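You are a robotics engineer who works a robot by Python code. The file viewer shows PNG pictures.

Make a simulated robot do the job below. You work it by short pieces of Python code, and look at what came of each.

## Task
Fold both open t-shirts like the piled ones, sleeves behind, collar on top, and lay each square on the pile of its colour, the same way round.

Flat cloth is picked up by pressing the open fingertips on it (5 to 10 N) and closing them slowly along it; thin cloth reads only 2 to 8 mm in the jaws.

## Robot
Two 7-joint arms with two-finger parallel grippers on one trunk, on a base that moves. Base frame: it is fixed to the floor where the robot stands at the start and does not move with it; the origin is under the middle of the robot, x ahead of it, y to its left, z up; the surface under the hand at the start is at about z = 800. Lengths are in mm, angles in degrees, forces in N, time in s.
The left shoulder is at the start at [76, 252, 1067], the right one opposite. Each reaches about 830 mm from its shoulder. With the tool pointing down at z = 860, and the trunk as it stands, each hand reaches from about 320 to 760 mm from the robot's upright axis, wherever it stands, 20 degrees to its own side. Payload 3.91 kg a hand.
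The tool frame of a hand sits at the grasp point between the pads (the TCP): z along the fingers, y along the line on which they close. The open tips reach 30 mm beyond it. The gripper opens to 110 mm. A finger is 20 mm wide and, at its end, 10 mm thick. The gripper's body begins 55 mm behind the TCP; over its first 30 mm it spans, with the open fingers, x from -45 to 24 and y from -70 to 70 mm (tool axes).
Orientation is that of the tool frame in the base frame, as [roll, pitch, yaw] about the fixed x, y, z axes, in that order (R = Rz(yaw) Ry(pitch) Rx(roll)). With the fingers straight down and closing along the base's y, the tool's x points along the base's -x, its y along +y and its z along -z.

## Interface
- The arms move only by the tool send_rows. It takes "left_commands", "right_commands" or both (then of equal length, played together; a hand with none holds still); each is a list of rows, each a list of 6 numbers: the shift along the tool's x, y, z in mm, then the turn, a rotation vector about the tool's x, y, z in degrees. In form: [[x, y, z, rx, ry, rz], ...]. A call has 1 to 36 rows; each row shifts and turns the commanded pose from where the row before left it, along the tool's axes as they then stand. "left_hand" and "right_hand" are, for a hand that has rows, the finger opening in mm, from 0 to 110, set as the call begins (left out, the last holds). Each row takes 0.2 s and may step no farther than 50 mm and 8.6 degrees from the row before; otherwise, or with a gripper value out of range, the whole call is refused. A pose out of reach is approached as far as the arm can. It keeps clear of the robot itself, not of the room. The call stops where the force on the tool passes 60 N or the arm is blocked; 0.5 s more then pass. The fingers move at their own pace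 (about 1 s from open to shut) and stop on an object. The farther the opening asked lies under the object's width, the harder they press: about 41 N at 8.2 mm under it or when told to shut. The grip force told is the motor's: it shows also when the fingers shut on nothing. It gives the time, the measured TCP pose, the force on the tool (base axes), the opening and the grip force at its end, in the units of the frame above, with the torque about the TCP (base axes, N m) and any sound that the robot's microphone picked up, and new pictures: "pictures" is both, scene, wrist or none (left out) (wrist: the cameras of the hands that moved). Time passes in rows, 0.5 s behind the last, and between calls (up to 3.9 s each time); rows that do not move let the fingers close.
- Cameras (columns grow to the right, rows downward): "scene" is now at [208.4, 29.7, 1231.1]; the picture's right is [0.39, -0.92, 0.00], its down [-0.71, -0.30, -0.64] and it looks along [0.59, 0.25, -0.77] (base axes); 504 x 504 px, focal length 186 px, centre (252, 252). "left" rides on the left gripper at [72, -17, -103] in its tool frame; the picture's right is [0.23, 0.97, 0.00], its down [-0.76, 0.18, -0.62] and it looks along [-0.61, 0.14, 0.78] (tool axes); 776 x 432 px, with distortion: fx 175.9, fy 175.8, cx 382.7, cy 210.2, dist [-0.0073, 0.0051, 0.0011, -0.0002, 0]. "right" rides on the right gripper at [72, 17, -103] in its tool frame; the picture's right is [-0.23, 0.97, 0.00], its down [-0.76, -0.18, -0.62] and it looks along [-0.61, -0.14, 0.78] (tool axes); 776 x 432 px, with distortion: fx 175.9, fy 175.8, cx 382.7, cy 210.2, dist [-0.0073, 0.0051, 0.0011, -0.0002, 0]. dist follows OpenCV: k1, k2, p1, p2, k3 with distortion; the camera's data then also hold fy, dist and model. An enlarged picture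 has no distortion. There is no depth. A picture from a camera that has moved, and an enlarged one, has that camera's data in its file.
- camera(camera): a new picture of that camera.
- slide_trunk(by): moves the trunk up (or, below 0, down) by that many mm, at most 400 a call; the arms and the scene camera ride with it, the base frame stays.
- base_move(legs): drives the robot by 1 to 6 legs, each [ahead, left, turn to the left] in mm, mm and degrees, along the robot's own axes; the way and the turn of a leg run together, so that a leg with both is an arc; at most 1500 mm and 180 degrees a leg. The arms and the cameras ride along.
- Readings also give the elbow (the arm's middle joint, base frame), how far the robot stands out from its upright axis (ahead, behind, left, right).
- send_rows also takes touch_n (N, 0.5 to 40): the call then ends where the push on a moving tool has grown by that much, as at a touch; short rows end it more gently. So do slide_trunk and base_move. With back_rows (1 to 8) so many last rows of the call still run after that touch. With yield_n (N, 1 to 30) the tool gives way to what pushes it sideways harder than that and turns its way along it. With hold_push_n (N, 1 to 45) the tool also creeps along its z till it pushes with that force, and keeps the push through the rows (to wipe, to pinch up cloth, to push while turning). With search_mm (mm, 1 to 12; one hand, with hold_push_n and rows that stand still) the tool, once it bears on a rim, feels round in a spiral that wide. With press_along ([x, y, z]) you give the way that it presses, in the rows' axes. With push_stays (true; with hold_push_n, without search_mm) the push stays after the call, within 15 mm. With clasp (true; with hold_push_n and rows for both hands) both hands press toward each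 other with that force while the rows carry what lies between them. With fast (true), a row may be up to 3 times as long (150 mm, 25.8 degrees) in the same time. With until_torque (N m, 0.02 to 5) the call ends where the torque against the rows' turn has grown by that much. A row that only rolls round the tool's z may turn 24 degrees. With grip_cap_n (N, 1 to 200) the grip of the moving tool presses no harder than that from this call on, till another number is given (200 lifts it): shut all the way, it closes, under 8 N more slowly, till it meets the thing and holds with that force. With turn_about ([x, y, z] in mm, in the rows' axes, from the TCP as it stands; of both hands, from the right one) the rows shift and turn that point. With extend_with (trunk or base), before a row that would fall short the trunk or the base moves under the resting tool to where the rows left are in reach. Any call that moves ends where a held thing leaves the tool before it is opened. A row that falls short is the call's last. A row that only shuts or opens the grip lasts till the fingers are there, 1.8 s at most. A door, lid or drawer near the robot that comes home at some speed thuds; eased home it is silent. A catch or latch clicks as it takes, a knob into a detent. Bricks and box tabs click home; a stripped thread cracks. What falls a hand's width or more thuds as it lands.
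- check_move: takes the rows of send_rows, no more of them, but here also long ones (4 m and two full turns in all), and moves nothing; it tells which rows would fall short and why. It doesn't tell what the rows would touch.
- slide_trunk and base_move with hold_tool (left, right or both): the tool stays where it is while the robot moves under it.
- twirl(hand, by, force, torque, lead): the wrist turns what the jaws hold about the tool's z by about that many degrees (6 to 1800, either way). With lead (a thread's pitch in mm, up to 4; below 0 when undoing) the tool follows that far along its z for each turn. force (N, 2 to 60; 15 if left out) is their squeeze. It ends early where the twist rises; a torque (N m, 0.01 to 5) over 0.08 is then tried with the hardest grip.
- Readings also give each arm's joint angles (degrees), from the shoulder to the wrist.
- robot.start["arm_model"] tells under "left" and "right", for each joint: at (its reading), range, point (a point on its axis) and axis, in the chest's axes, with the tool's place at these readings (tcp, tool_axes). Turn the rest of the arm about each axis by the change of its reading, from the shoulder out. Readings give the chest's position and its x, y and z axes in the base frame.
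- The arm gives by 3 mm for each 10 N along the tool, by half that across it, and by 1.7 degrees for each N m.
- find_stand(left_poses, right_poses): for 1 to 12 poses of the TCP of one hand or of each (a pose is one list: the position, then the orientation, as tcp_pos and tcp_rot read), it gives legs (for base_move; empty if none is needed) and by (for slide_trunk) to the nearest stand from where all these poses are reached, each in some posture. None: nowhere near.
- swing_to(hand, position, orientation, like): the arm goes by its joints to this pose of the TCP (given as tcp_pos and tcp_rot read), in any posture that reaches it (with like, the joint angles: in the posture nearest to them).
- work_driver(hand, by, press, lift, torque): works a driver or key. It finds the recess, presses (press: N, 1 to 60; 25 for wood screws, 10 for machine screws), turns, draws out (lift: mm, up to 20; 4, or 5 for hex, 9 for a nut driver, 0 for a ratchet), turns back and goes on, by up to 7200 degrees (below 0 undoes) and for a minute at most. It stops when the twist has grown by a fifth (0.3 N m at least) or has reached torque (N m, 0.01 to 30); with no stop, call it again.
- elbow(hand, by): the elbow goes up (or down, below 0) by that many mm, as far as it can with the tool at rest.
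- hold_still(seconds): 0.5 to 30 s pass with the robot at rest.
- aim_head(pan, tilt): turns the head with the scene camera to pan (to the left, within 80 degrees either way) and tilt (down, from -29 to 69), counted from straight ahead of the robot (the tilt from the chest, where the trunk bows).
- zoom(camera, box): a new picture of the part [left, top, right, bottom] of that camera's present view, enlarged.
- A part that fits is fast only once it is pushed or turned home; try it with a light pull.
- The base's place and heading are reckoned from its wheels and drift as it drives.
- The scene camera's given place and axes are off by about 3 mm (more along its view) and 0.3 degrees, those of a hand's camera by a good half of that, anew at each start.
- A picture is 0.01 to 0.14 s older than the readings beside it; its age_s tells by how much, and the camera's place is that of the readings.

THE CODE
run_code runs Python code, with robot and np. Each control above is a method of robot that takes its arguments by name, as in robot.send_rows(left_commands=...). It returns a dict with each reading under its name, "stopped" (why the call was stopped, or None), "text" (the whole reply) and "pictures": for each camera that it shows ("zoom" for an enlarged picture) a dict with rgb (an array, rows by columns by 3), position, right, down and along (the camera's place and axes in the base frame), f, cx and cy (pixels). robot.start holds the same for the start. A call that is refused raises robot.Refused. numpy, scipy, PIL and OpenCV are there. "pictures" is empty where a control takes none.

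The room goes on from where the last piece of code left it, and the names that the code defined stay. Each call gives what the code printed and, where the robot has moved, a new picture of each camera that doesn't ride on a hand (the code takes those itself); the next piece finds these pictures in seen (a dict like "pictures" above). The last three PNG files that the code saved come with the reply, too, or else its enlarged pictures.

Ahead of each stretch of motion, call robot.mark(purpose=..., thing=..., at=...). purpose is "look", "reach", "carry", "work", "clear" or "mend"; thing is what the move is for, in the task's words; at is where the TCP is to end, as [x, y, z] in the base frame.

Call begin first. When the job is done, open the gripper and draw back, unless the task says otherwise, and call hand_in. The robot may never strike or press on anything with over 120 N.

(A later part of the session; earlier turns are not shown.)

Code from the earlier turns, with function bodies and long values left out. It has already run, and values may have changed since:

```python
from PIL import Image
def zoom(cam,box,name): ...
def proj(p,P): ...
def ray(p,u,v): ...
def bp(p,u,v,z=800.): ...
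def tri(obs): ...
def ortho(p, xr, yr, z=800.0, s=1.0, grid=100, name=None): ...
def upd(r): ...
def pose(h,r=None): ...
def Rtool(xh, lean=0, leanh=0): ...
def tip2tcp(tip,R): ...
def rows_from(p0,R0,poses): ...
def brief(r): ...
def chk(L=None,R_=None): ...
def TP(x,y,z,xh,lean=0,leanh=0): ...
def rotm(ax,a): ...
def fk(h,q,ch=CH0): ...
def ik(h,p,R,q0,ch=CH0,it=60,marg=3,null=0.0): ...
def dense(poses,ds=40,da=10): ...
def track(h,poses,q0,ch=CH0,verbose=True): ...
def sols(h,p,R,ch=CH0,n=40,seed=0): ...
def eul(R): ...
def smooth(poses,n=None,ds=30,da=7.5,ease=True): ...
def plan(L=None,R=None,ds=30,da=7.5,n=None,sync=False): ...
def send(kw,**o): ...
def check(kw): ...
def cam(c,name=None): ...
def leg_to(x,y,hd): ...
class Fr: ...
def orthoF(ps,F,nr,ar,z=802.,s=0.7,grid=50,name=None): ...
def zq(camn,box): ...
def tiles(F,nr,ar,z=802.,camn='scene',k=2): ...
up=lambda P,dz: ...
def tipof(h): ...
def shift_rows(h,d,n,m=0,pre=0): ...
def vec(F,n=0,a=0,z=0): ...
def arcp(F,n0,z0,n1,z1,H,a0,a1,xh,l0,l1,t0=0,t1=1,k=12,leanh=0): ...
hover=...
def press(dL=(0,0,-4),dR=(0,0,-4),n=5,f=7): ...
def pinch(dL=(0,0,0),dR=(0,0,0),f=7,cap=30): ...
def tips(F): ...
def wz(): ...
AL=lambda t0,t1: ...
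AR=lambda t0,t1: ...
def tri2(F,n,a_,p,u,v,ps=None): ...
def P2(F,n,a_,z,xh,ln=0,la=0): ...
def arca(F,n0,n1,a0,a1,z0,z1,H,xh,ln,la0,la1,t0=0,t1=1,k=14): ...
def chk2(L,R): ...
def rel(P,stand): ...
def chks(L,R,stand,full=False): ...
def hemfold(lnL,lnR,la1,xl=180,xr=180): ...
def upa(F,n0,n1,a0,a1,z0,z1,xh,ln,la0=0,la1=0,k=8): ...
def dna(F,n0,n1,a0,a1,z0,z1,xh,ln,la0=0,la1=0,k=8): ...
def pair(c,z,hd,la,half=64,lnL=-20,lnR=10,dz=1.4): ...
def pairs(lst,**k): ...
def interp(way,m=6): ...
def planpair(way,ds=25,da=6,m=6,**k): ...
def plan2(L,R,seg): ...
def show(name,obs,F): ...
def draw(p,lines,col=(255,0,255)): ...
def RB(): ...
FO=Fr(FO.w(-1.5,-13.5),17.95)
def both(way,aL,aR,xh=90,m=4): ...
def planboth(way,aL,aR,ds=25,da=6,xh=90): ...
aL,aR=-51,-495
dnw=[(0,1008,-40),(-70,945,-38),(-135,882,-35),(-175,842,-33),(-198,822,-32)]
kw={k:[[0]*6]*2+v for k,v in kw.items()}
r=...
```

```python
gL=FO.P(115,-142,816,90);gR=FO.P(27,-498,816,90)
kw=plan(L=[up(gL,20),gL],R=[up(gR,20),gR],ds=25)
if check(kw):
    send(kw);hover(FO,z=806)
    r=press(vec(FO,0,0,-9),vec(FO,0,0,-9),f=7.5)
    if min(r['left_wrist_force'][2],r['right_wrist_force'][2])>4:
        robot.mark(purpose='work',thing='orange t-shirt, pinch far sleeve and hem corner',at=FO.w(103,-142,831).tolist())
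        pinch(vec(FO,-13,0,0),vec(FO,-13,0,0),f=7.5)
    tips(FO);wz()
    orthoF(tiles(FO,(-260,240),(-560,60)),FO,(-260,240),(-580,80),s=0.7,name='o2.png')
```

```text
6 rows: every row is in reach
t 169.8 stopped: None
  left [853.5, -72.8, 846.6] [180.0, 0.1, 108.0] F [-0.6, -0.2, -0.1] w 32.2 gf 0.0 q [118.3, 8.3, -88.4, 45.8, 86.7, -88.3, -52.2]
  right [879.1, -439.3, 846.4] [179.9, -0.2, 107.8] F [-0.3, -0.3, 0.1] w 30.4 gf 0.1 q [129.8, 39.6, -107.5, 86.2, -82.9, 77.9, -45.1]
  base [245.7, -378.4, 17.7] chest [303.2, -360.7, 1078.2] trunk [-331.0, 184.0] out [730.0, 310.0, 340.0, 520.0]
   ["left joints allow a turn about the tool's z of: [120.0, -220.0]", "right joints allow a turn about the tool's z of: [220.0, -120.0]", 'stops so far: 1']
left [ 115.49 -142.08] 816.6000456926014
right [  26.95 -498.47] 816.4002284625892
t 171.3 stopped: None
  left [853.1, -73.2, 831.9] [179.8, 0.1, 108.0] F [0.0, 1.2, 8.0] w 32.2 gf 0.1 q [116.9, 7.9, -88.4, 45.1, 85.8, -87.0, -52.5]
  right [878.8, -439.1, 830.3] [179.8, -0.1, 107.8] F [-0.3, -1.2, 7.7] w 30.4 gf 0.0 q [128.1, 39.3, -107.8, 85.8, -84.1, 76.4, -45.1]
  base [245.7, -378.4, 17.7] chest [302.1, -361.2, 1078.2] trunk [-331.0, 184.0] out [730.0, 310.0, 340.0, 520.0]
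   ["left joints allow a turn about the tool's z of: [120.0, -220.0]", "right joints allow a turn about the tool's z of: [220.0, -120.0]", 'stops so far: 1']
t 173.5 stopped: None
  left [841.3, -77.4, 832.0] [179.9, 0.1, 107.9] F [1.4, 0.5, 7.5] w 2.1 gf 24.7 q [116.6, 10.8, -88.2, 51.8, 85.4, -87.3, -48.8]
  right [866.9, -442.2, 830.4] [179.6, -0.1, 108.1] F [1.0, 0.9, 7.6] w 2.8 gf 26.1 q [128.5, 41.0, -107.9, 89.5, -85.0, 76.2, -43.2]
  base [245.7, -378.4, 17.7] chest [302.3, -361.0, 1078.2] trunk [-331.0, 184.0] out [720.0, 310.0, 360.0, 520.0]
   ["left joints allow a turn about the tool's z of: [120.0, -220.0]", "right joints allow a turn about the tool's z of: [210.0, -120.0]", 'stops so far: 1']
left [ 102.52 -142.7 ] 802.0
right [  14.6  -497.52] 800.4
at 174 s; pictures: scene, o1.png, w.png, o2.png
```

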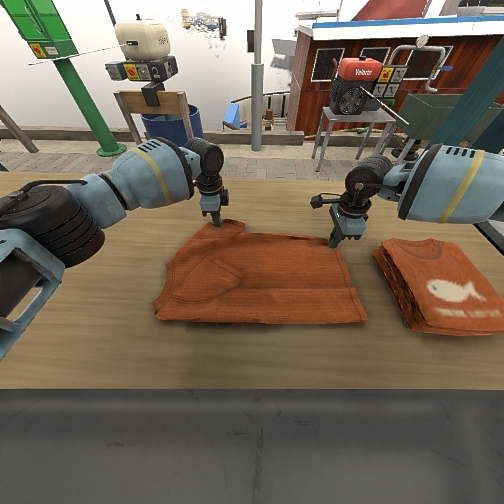

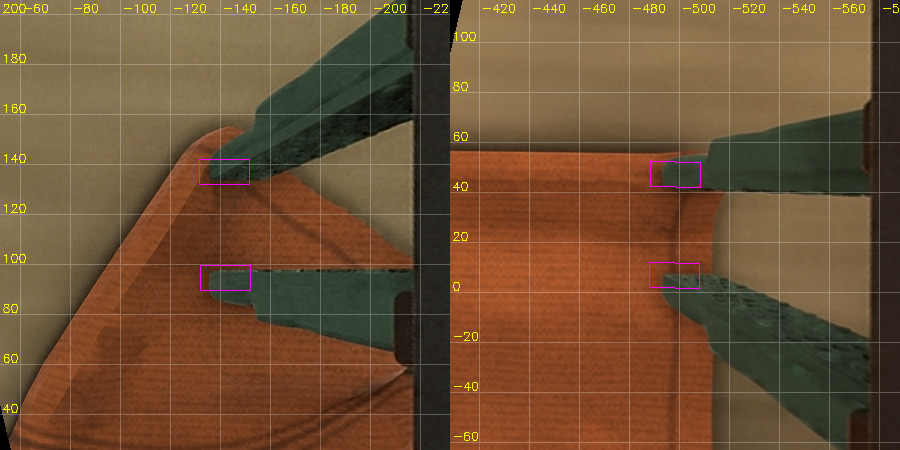

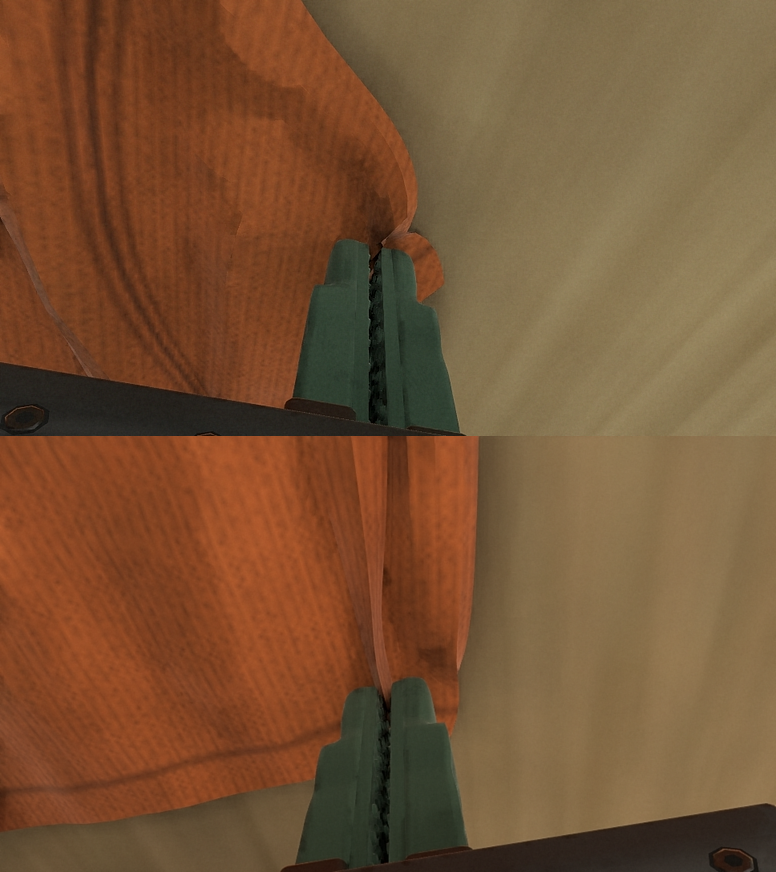

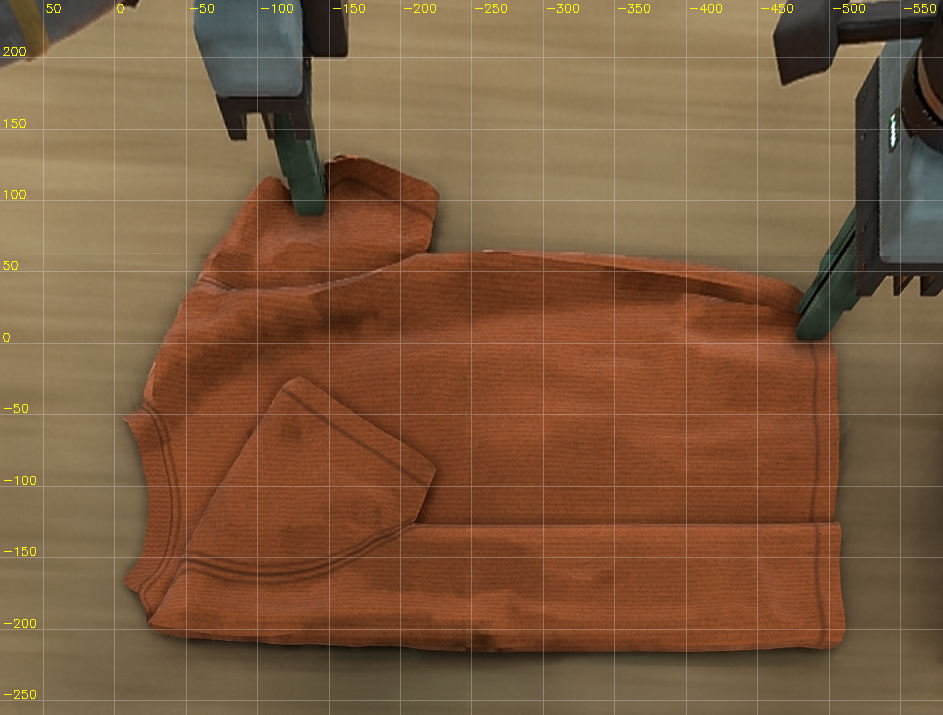

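```python
AL=lambda t0,t1:arcp(FO,102,802,-110,826,84,-142,-142,90,0,-28,t0,t1)
AR=lambda t0,t1:arcp(FO,15,800,-32,820,22,-498,-498,90,0,-30,t0,t1)
robot.mark(purpose='work',thing='orange t-shirt, fold far side and sleeve onto the back',at=AL(0,1)[-1][0].tolist())
kw=plan(L=AL(0,1),R=AR(0,1),ds=17,da=5)
if check(kw):
    send(kw)
    a=cam('left','l.png');b=cam('right','r.png')
    orthoF(tiles(FO,(-260,100),(-560,60)),FO,(-260,100),(-580,80),s=0.65,name='o1.png')
```

```text
21 rows: every row is in reach
t 178.2 stopped: None
  left [625.2, -146.5, 848.7] [152.1, -0.2, 107.8] F [-0.5, 0.1, 0.0] w 2.1 gf 24.2 q [117.3, 33.8, -96.4, 133.6, 53.7, -91.6, 10.9]
  right [808.0, -461.9, 842.2] [150.4, -0.2, 108.0] F [-0.2, 0.0, 0.0] w 2.4 gf 26.0 q [130.5, 57.0, -112.0, 126.0, -125.0, 66.5, -11.5]
  base [245.7, -378.4, 17.7] chest [302.8, -361.0, 1078.8] trunk [-331.0, 184.0] out [540.0, 310.0, 480.0, 590.0]
   ["left joints allow a turn about the tool's z of: [220.0, -180.0]", "right joints allow a turn about the tool's z of: [240.0, -170.0]", 'stops so far: 1']
at 179 s; pictures: scene, l.png, r.png, o1.png
```

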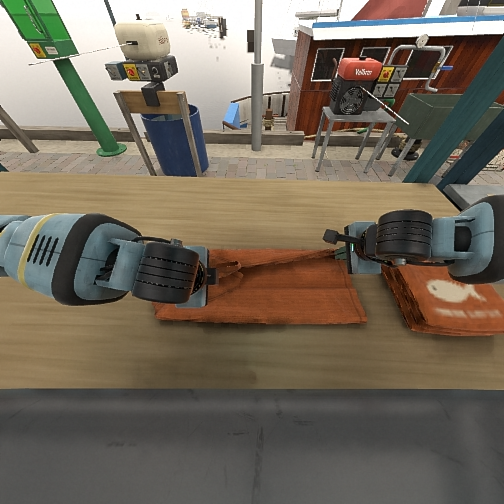

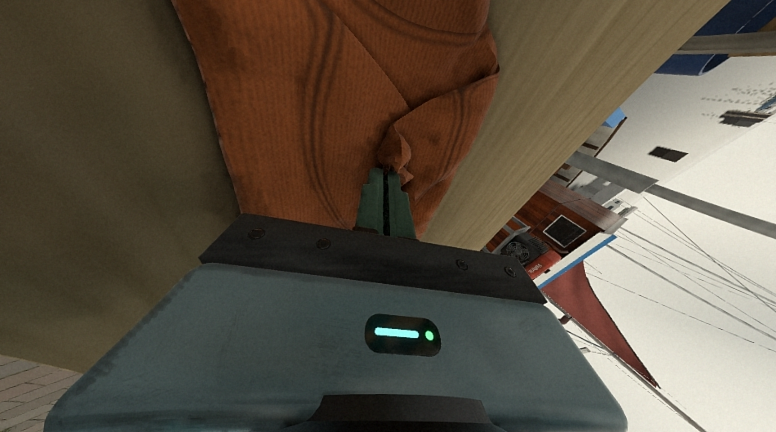

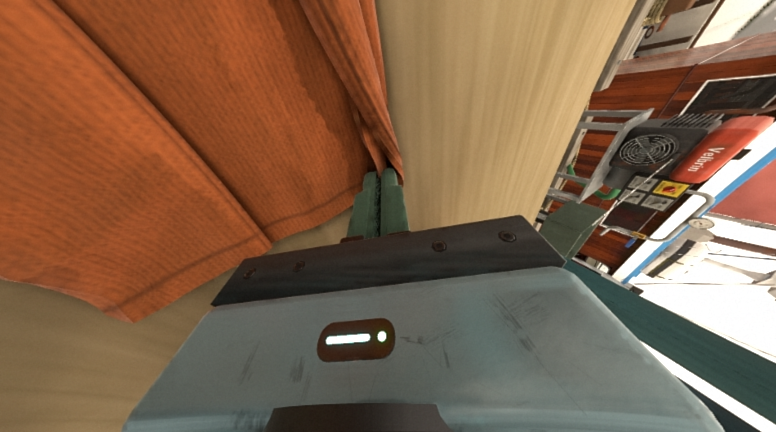

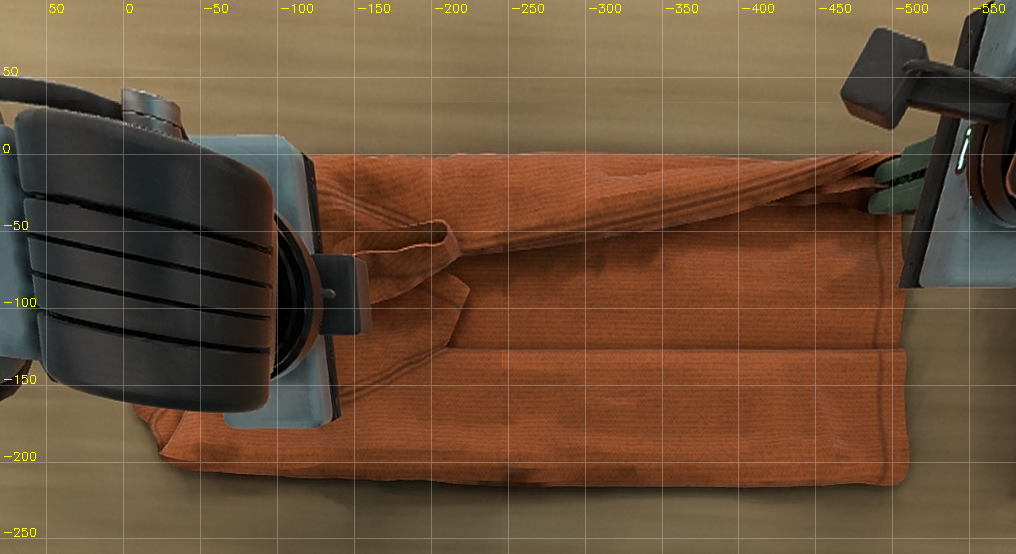

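```python
kw=plan(L=[FO.P(-137,-142,825,90,-26)],R=[FO.P(-56,-498,820,90,-33)],n=5)
if check(kw):
    send(kw)
    orthoF(tiles(FO,(-260,100),(-560,60)),FO,(-260,100),(-580,80),s=0.65,name='o1.png')
    a=cam('left','l.png');b=cam('right','r.png')
```

```text
5 rows: every row is in reach
t 179.9 stopped: None
  left [600.9, -154.7, 852.3] [153.8, -0.1, 108.3] F [-0.2, -0.4, 0.1] w 2.1 gf 25.0 q [116.9, 33.1, -95.3, 137.2, 56.0, -94.5, 14.5]
  right [785.2, -469.8, 845.0] [146.9, 0.1, 107.7] F [-0.3, 0.7, 0.0] w 2.4 gf 25.6 q [129.5, 59.9, -112.2, 132.8, -131.9, 69.3, -6.4]
  base [245.7, -378.4, 17.7] chest [303.0, -361.0, 1078.8] trunk [-331.0, 184.0] out [510.0, 310.0, 470.0, 600.0]
   ["left joints allow a turn about the tool's z of: [220.0, -170.0]", "right joints allow a turn about the tool's z of: [190.0, -180.0]", 'stops so far: 1']
at 180 s; pictures: scene, o1.png, l.png, r.png
```

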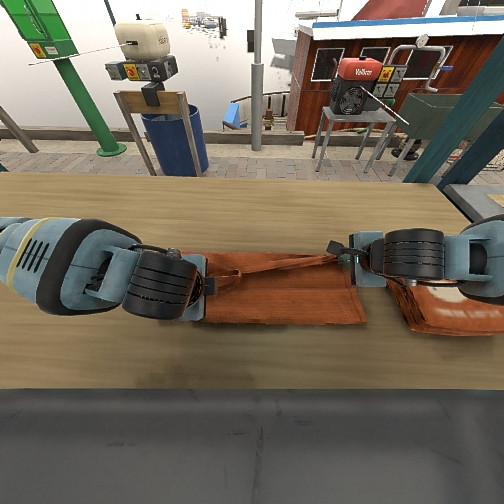

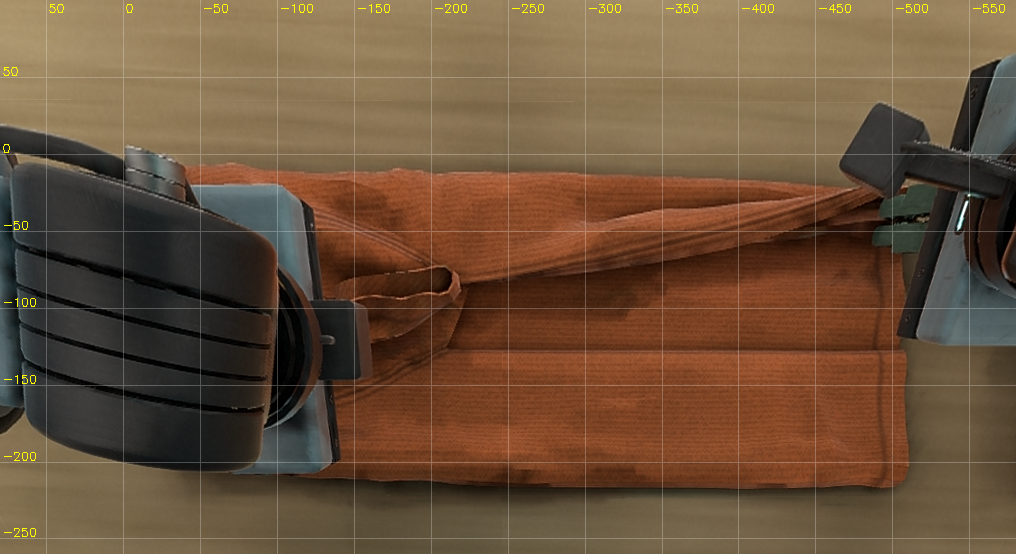

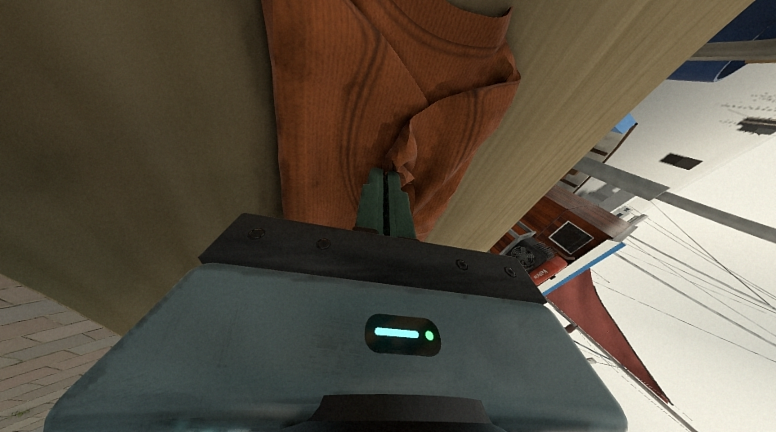

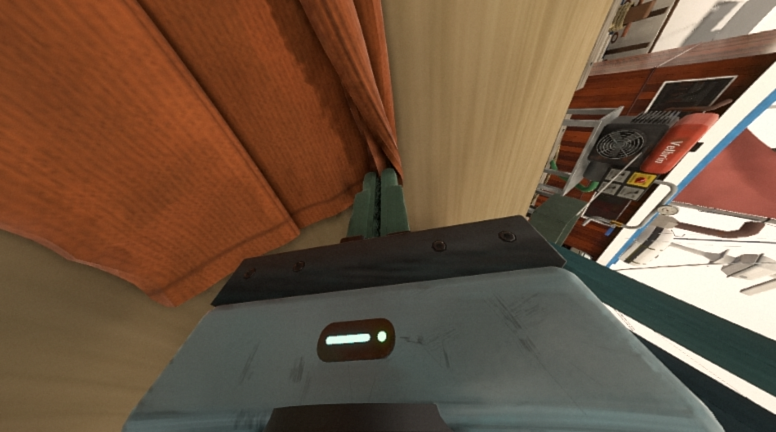

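```python
robot.mark(purpose='work',thing='orange t-shirt, let go and stroke the far flap flat',at=FO.w(-200,-160,850).tolist())
r=upd(robot.send_rows(left_commands=shift_rows('left',vec(FO,-4,0,8),3,0),right_commands=shift_rows('right',vec(FO,-4,0,8),3,0),left_hand=26,right_hand=26))
kw=plan(L=[FO.P(-146,-143,860,82,-20),FO.P(-100,-155,876,45,-8),FO.P(-48,-165,858,0,0)],R=[FO.P(-68,-496,856,82,-24),FO.P(-35,-484,870,45,-10),FO.P(0,-472,850,0,0)],ds=22,da=8)
if check(kw):
    send(kw,left_hand=46,right_hand=36)
    a=cam('left','l.png');b=cam('right','r.png')
    orthoF(tiles(FO,(-260,100),(-560,60)),FO,(-260,100),(-580,80),s=0.65,name='o1.png')
```

```text
15 rows: every row is in reach
t 184.8 stopped: None
  left [705.3, -145.6, 886.9] [179.6, 0.2, 17.8] F [-1.0, -0.1, 0.1] w 45.8 gf 0.0 q [123.0, 25.6, -89.5, 98.5, 91.3, -90.4, -107.0]
  right [844.7, -421.6, 879.6] [179.7, -0.1, 18.0] F [-0.5, -0.3, -0.1] w 35.7 gf 0.1 q [131.6, 40.3, -103.2, 93.9, -83.3, 82.8, 52.0]
  base [245.7, -378.4, 17.7] chest [303.3, -360.7, 1077.3] trunk [-331.0, 184.0] out [660.0, 310.0, 430.0, 520.0]
   ["left joints allow a turn about the tool's z of: [60.0, -280.0]", "right joints allow a turn about the tool's z of: [120.0, -220.0]", 'stops so far: 1']
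at 185 s; pictures: scene, l.png, r.png, o1.png
```

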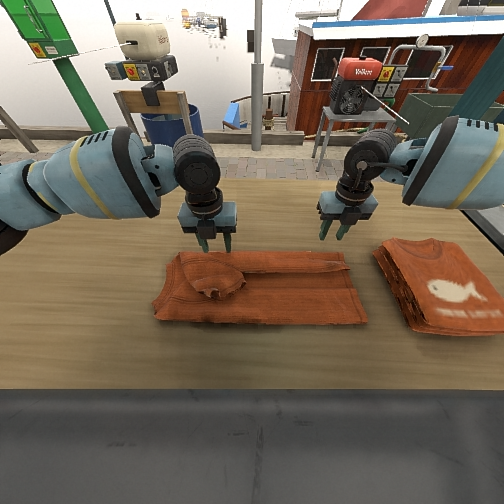

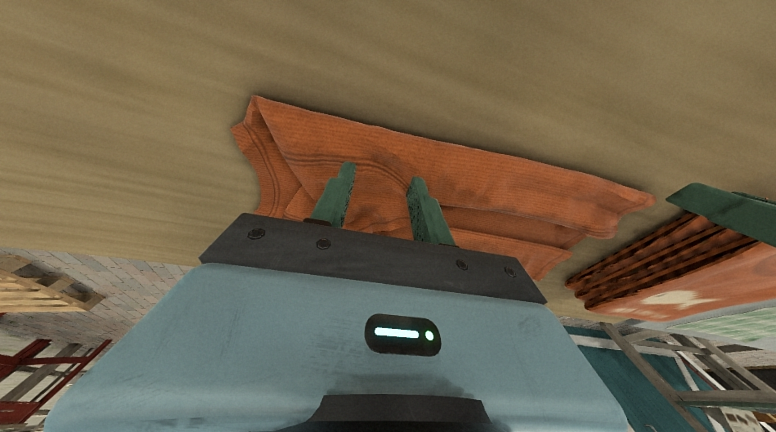

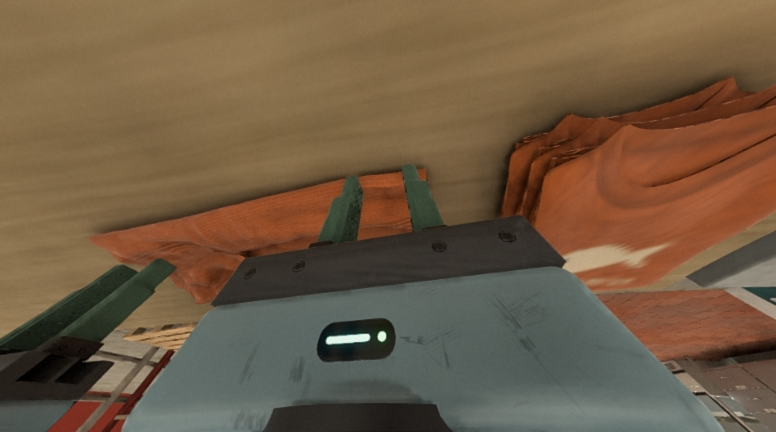

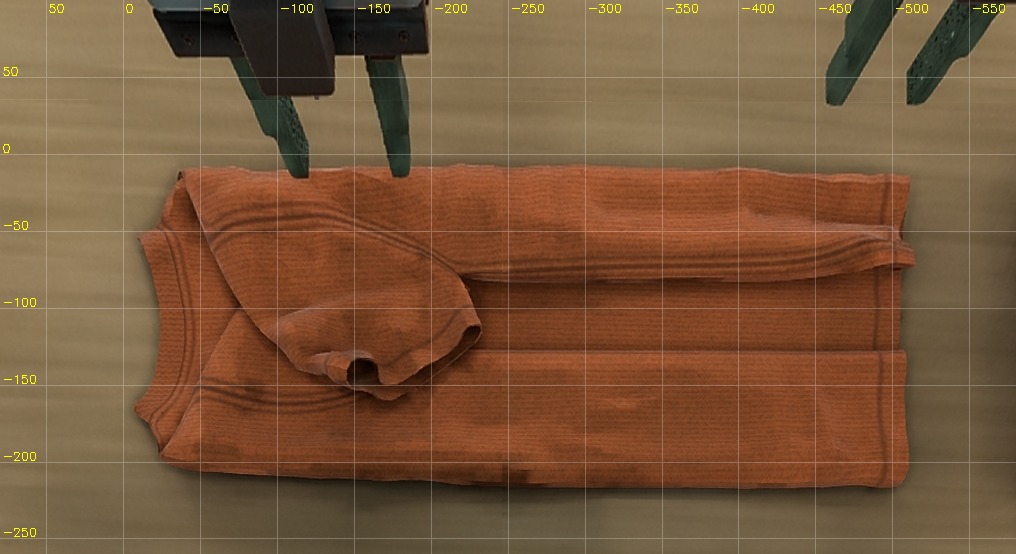

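```python
Lp=[FO.P(-75,-160,832,0),FO.P(-105,-158,823,0),FO.P(-150,-158,821,0),FO.P(-190,-158,819,0),FO.P(-205,-160,850,0)]
Rp=[FO.P(-15,-478,826,0),FO.P(-35,-480,814,0),FO.P(-75,-480,813,0),FO.P(-105,-480,814,0),FO.P(-125,-480,848,0)]
kw=plan(L=Lp,R=Rp,ds=15,da=8)
if check(kw):
    send(kw,left_hand=34)
    orthoF(tiles(FO,(-260,100),(-560,60)),FO,(-260,100),(-580,80),s=0.65,name='o1.png')
    a=cam('left','l.png');b=cam('right','r.png')
```

```text
15 rows: every row is in reach
t 188.2 stopped: None
  left [554.3, -188.3, 880.4] [-179.9, 0.1, 17.7] F [-0.6, 0.0, -0.2] w 33.9 gf 0.0 q [122.2, 30.5, -90.1, 131.0, 90.4, -89.9, -79.5]
  right [729.4, -469.4, 878.2] [-180.0, 0.2, 18.1] F [-0.4, -0.2, -0.1] w 35.7 gf 0.0 q [133.5, 54.1, -104.0, 123.3, -86.6, 82.7, 67.7]
  base [245.7, -378.4, 17.7] chest [302.9, -361.0, 1080.0] trunk [-331.0, 184.0] out [530.0, 310.0, 450.0, 570.0]
   ["left joints allow a turn about the tool's z of: [90.0, -250.0]", "right joints allow a turn about the tool's z of: [100.0, -240.0]", 'stops so far: 1']
at 188 s; pictures: scene, o1.png, l.png, r.png
```

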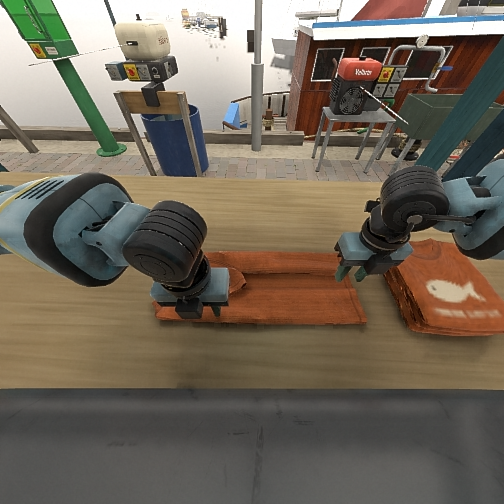

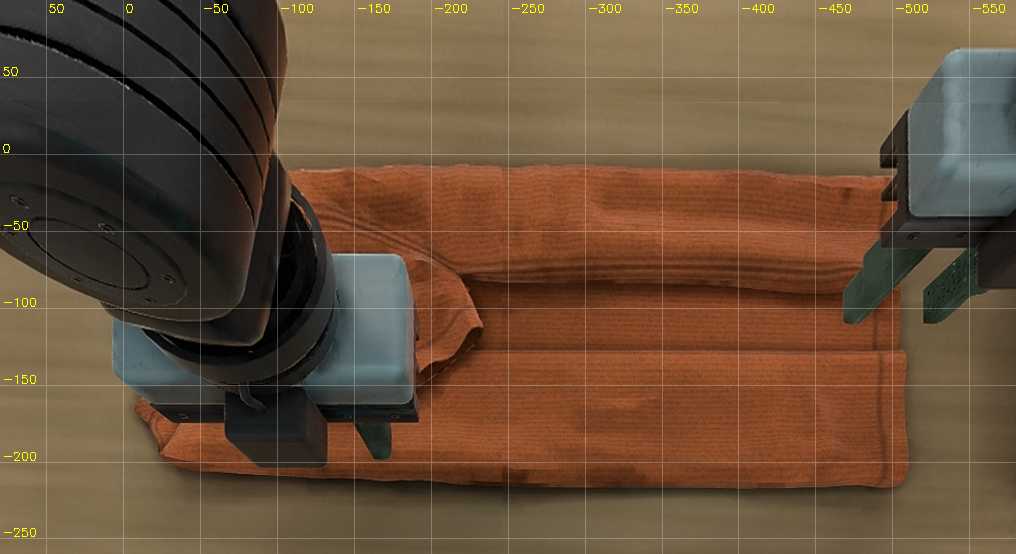

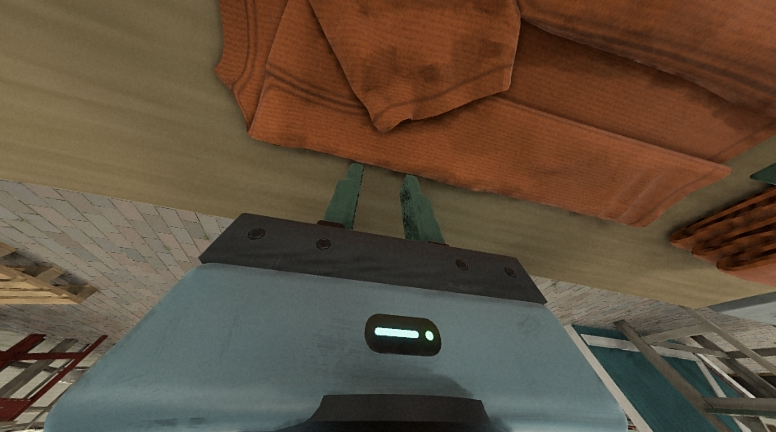

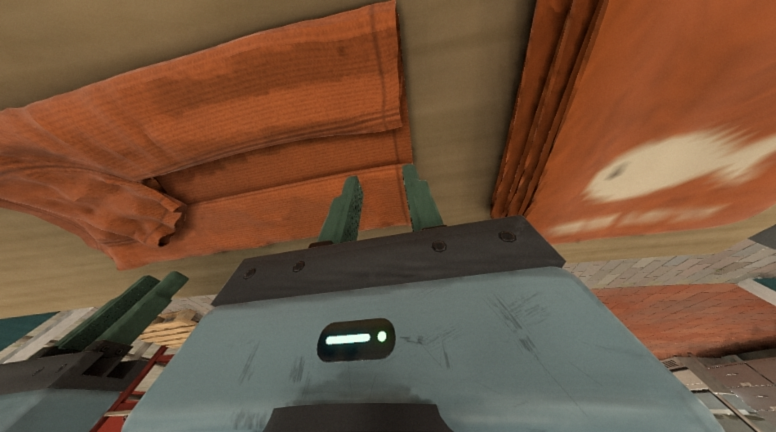

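```python
lnN,lnF=-22,3
robot.mark(purpose='reach',thing='orange t-shirt, both hem corners',at=FO.w(-188,-482,850).tolist())
kw=plan(L=[P2(FO,-110,-200,880,0,0),P2(FO,-20,-270,875,0,lnF),P2(FO,-13,-349,862,0,lnF)],R=[P2(FO,-150,-420,868,0,-15),P2(FO,-153,-349,862,0,lnN)],ds=30)
n=len(kw['left_commands']);kw['right_commands']=plan(R=[P2(FO,-150,-420,868,0,-15),P2(FO,-153,-349,862,0,lnN)],n=n-2)['right_commands']+[[0]*6]*2
if check(kw):
    send(kw,left_hand=40,right_hand=40)
    r=upd(robot.base_move(legs=[[-35,-133,0]]));print(r['stopped'],FO.l(r['robot x, y, heading']));tips(FO)
    hover(FO,z=808,rad=80)
    a=cam('left','l.png');b=cam('right','r.png')
```

```text
13 rows: every row is in reach
t 191.2 stopped: None
  left [796.8, -308.5, 892.2] [180.0, 2.8, 18.1] F [-0.6, -0.2, 0.3] w 39.9 gf 0.0 q [122.3, -9.7, -87.8, 55.5, 91.7, -93.2, -114.2]
  right [651.4, -355.5, 890.4] [-179.9, -21.8, 17.8] F [-0.1, -0.1, 0.3] w 39.5 gf 0.2 q [135.2, 31.2, -103.0, 137.6, -107.9, 83.7, 108.2]
  base [245.7, -378.4, 17.7] chest [303.2, -361.0, 1078.7] trunk [-331.0, 184.0] out [650.0, 310.0, 320.0, 460.0]
   ["left joints allow a turn about the tool's z of: [50.0, -280.0]", "right joints allow a turn about the tool's z of: [70.0, -290.0]", 'stops so far: 1']
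None [-590.38 -377.97]
left [ -48.17 -484.5 ] 862.0
right [-188.73 -484.34] 862.4
left [ -48.17 -484.5 ] 862.0333037511409
right [-188.73 -484.34] 862.4455948931744
at 193 s; pictures: scene, o1.png, l.png, r.png
```

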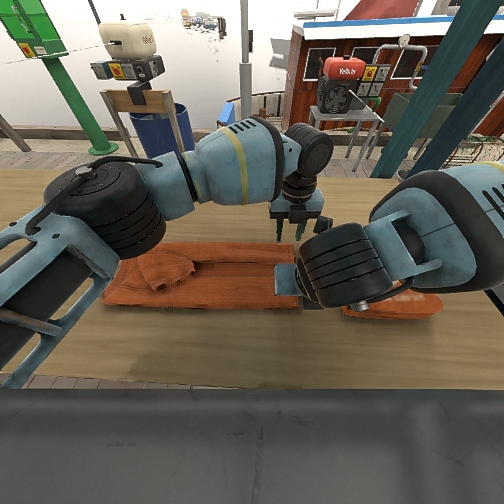

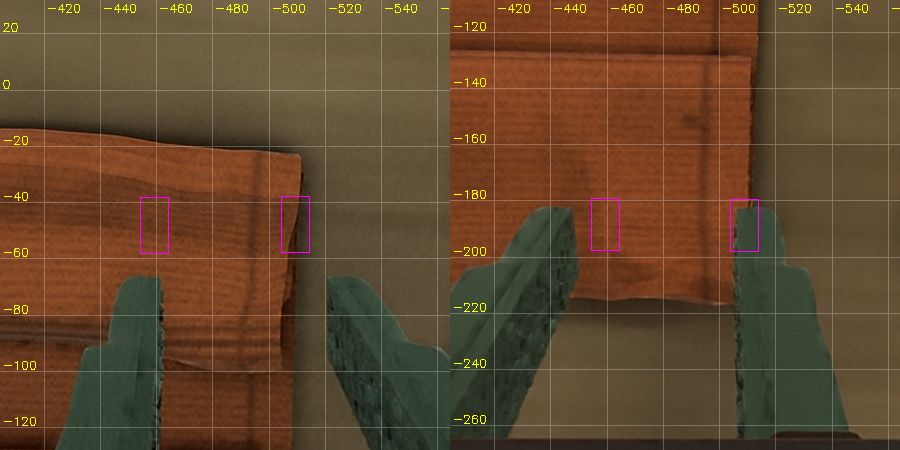

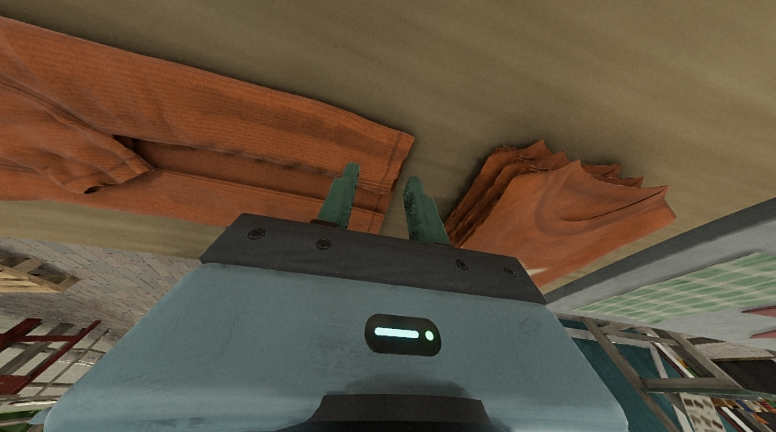

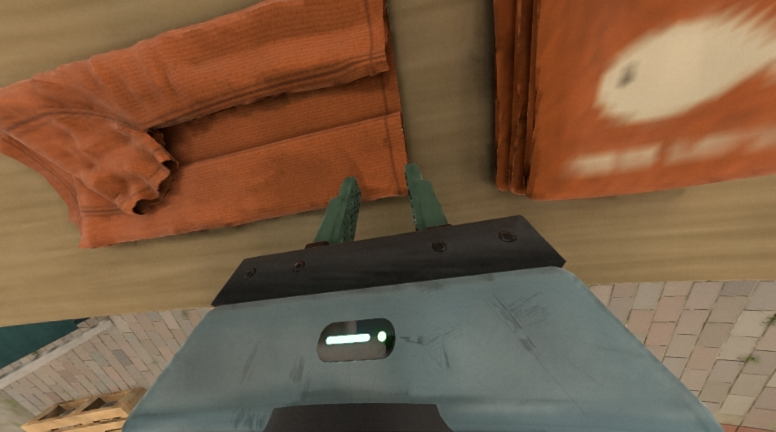

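```python
kw=plan(L=[P2(FO,-45,-474,817,0,lnF)],R=[P2(FO,-191,-474,819,0,lnN)],ds=18)
send(kw)
r=press(vec(FO,0,0,-8),vec(FO,-2,0,-8),f=8)
if min(r['left_wrist_force'][2],r['right_wrist_force'][2])>4:
    robot.mark(purpose='work',thing='orange t-shirt, pinch both hem corners',at=FO.w(-190,-460,835).tolist())
    pinch(vec(FO,0,15,0),vec(FO,0,15,0),f=8)
tips(FO);wz();
orthoF(tiles(FO,(-260,40),(-300,40),k=1),FO,(-260,40),(-350,50),s=0.65,name='o1.png');
```

```text
t 194.7 stopped: None
  left [804.2, -437.5, 846.8] [180.0, 2.8, 18.0] F [-0.4, 0.2, 0.1] w 39.9 gf 0.0 q [118.7, -7.9, -91.1, 57.1, 90.2, -88.9, -114.6]
  right [653.7, -486.3, 847.1] [-179.9, -21.8, 17.8] F [-0.2, 0.1, 0.2] w 39.5 gf 0.1 q [129.5, 28.1, -106.8, 136.2, -115.9, 83.3, 111.4]
  base [254.7, -515.1, 17.7] chest [310.8, -500.5, 1078.5] trunk [-331.0, 183.0] out [660.0, 310.0, 310.0, 450.0]
   ["left joints allow a turn about the tool's z of: [50.0, -290.0]", "right joints allow a turn about the tool's z of: [80.0, -300.0]", 'stops so far: 1']
t 196.2 stopped: None
  left [804.0, -437.4, 833.9] [179.9, 2.5, 18.1] F [-0.6, 0.8, 8.3] w 40.2 gf 0.3 q [117.4, -8.0, -91.5, 56.8, 89.1, -87.8, -114.7]
  right [653.6, -486.3, 834.9] [180.0, -21.9, 17.7] F [-1.7, -1.5, 7.5] w 39.5 gf 0.5 q [127.8, 27.8, -107.9, 135.7, -118.2, 83.2, 111.7]
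  base [254.7, -515.1, 17.7] chest [309.8, -500.7, 1078.7] trunk [-331.0, 183.0] out [650.0, 310.0, 310.0, 450.0]
   ["left joints allow a turn about the tool's z of: [50.0, -280.0]", "right joints allow a turn about the tool's z of: [80.0, -270.0]", 'stops so far: 1']
t 198.3 stopped: None
  left [799.0, -424.7, 835.0] [179.5, 2.7, 17.9] F [0.5, -2.3, 7.7] w 6.6 gf 32.7 q [117.3, -4.8, -91.0, 60.9, 89.0, -87.9, -114.0]
  right [649.3, -472.4, 835.0] [179.9, -22.4, 18.1] F [1.4, -1.4, 7.8] w 6.3 gf 24.3 q [127.2, 24.8, -107.1, 134.2, -118.1, 84.2, 112.8]
  base [254.7, -515.1, 17.7] chest [310.2, -501.0, 1078.7] trunk [-331.0, 183.0] out [650.0, 310.0, 310.0, 430.0]
   ["left joints allow a turn about the tool's z of: [50.0, -280.0]", "right joints allow a turn about the tool's z of: [80.0, -270.0]", 'stops so far: 1']
left [ -46.22 -460.26] 805.0
right [-190.49 -459.27] 807.3
at 198 s; pictures: scene, w.png, o1.png
```

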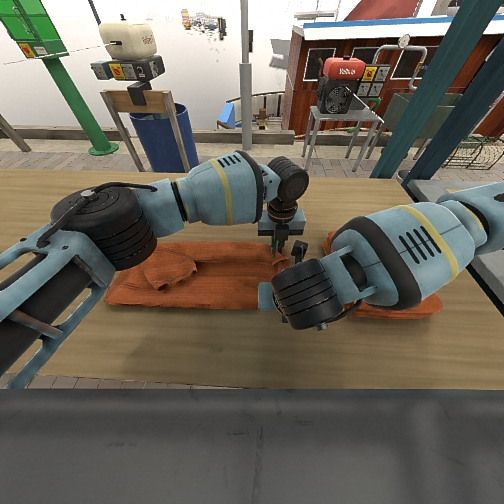

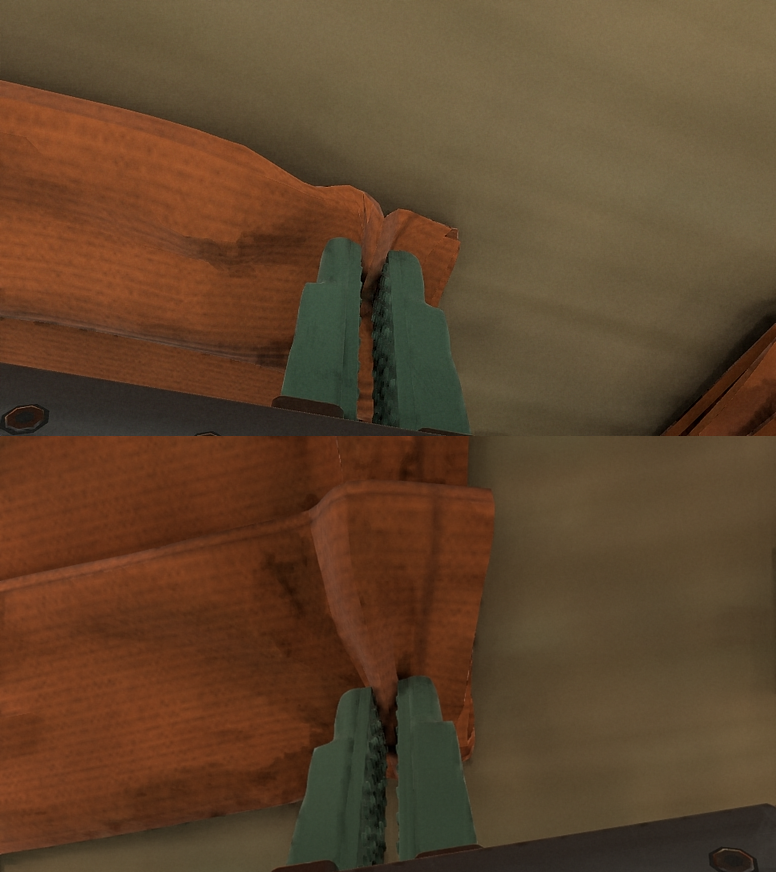

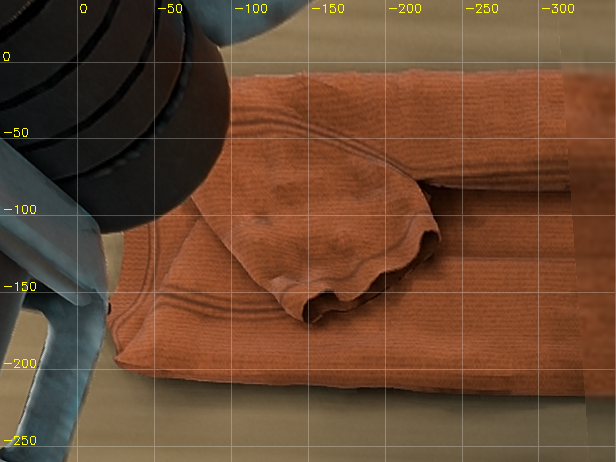

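```python
robot.mark(purpose='work',thing='orange t-shirt, fold the hem up to the collar',at=FO.w(-46,-90,862).tolist())
kw=plan(L=upa(FO,-46,-45,-460,-368,805,957,0,lnF,0,5),R=upa(FO,-190,-191,-459,-368,807,959,0,lnN,0,5),ds=18)
if check(kw):
    r=send(kw)
    if not r['stopped']:
        r=upd(robot.base_move(legs=[[0,185,0]]));print(r['stopped'],FO.l(r['robot x, y, heading']));tips(FO)
        a=cam('left','l.png');b=cam('right','r.png')
        orthoF(tiles(FO,(-240,0),(-320,20),camn='right'),FO,(-260,40),(-350,50),z=808,s=0.5,name='o1.png')
```

```text
13 rows: every row is in reach
t 201.3 stopped: None
  left [772.5, -333.9, 983.5] [175.5, 3.2, 17.7] F [-0.4, -0.2, -0.1] w 6.3 gf 32.1 q [128.5, 12.1, -81.2, 76.1, 98.7, -98.7, -114.1]
  right [621.2, -383.4, 983.6] [175.0, -21.6, 19.8] F [-0.5, -0.4, -0.2] w 6.3 gf 23.7 q [142.4, 8.0, -89.8, 117.2, -89.7, 94.6, 107.3]
  base [254.7, -515.1, 17.7] chest [310.8, -500.5, 1077.9] trunk [-331.0, 183.0] out [660.0, 310.0, 360.0, 330.0]
   ["left joints allow a turn about the tool's z of: [50.0, -290.0]", "right joints allow a turn about the tool's z of: [60.0, -270.0]", 'stops so far: 1']
None [-588.45 -198.74]
left [ -42.99 -184.45] 952.9
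right [-189.07 -184.63] 955.5
at 204 s; pictures: scene, l.png, r.png, o1.png
```

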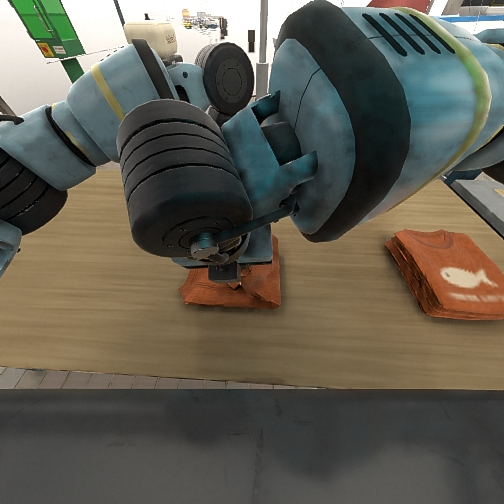

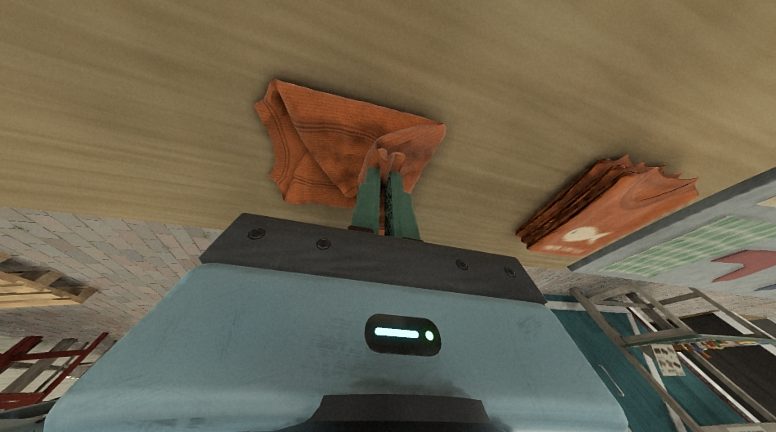

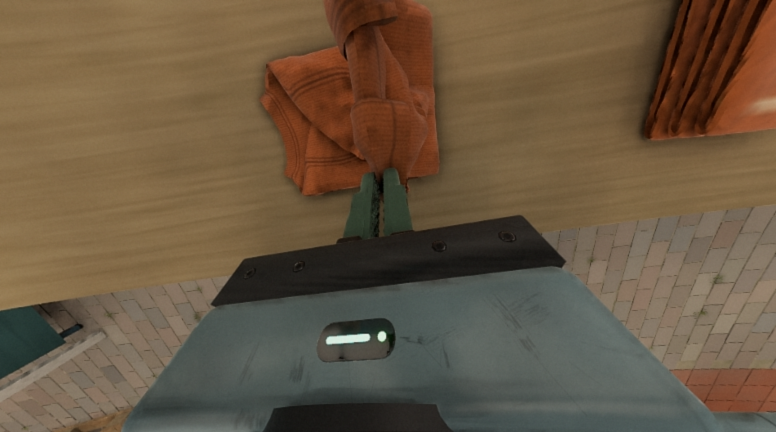

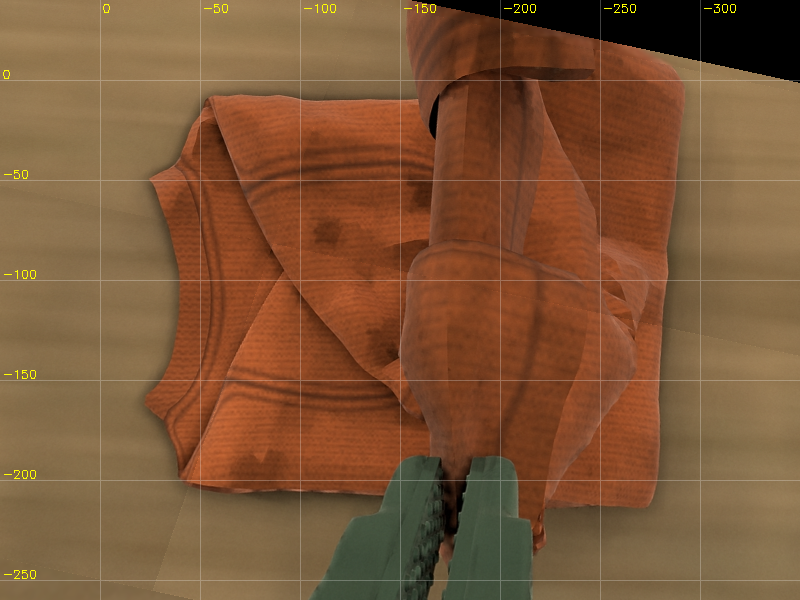

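```python
kw=plan(L=dna(FO,-43,-38,-184,-94,953,832,0,lnF,5,24),R=dna(FO,-189,-183,-185,-95,955,835,0,lnN,5,16),ds=17)
if check(kw):
    send(kw);tips(FO)
    a=cam('left','l.png');b=cam('right','r.png')
    ims=[orthoF(tiles(FO,(-240,0),(-320,20),camn=c_,k=1),FO,(-260,40),(-320,20),z=812,s=0.6) for c_ in('left','right')]
    Image.fromarray(np.hstack(ims)).save('o1.png')
```

```text
12 rows: every row is in reach
t 207.2 stopped: None
  left [690.1, -61.3, 859.1] [156.0, 2.7, 16.6] F [-0.3, 0.3, 0.5] w 6.3 gf 31.3 q [109.2, 36.1, -77.3, 91.0, 96.6, -77.8, -128.2]
  right [541.7, -116.0, 862.5] [163.0, -21.2, 24.3] F [-0.1, 0.2, 0.4] w 5.9 gf 23.0 q [119.8, -14.3, -94.4, 93.7, -109.4, 107.3, 102.6]
  base [201.2, -343.3, 17.6] chest [254.8, -324.8, 1077.5] trunk [-330.0, 184.0] out [660.0, 310.0, 500.0, 320.0]
   ["left joints allow a turn about the tool's z of: [40.0, -300.0]", "right joints allow a turn about the tool's z of: [70.0, 0.0]", 'stops so far: 1']
left [-37.99 -92.9 ] 831.7
right [-183.17  -94.6 ] 835.8
at 207 s; pictures: scene, l.png, r.png, o1.png
```

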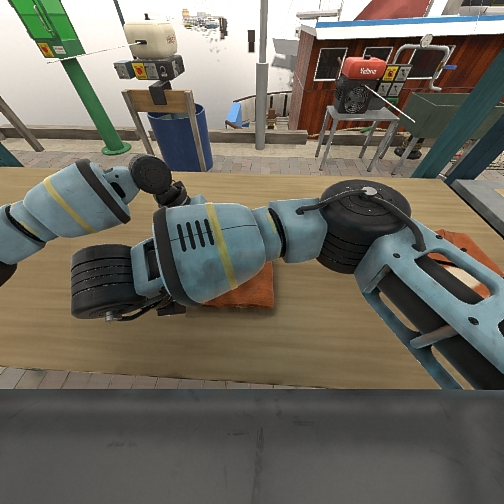

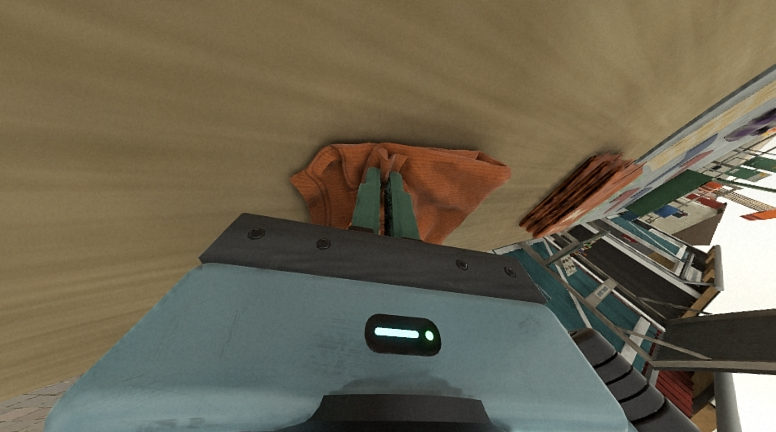

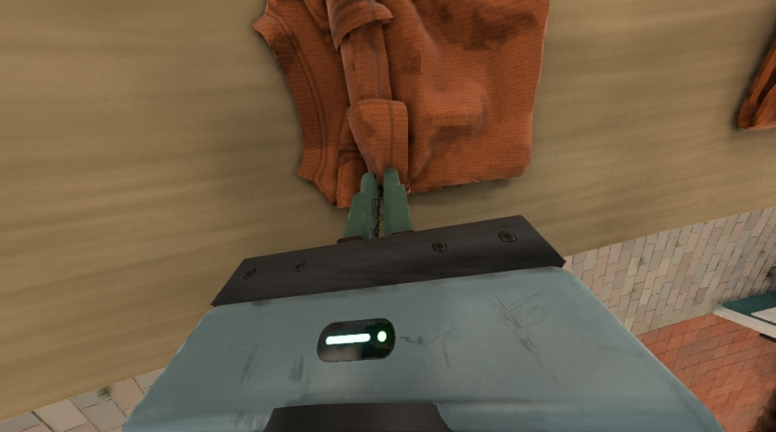

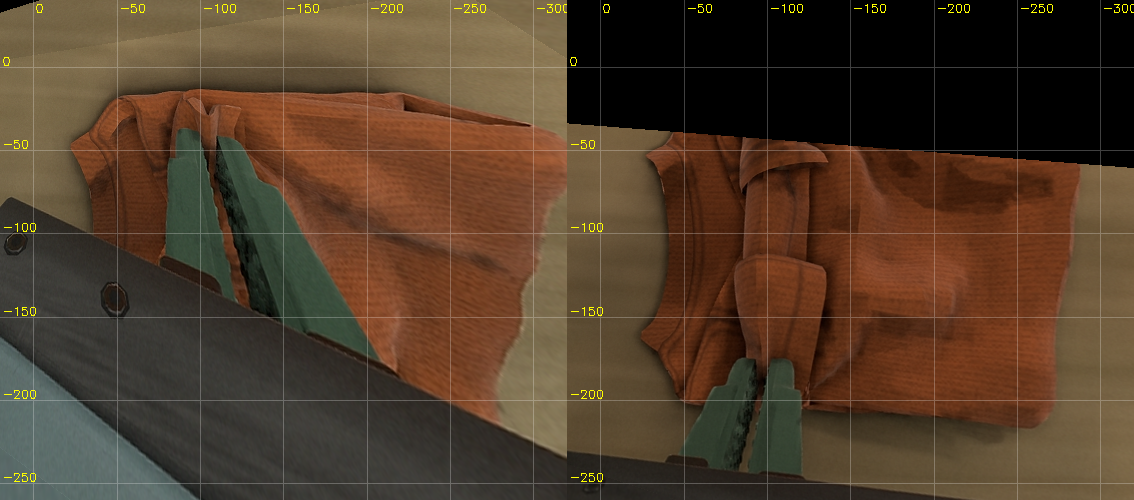

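```python
orthoF(tiles(FO,(-240,20),(-340,-150),z=815,k=1),FO,(-260,40),(-340,0),z=815,s=0.5,name='o1.png')
zl=zoom('left',[280,110,540,256],'z1.png')
```

```text
z1.png (436, 776, 3) {'position': array([746. ,  15.4, 942.3]), 'right': array([ 0.49, -0.78,  0.38]), 'down': array([-0.72, -0.12,  0.68]), 'along': array([-0.48, -0.61, -0.63]), 'f': 523.2, 'cx': 306.3, 'cy': 299.8, 'age_s': 0.053}
at 207 s; pictures: o1.png, z1.png
```

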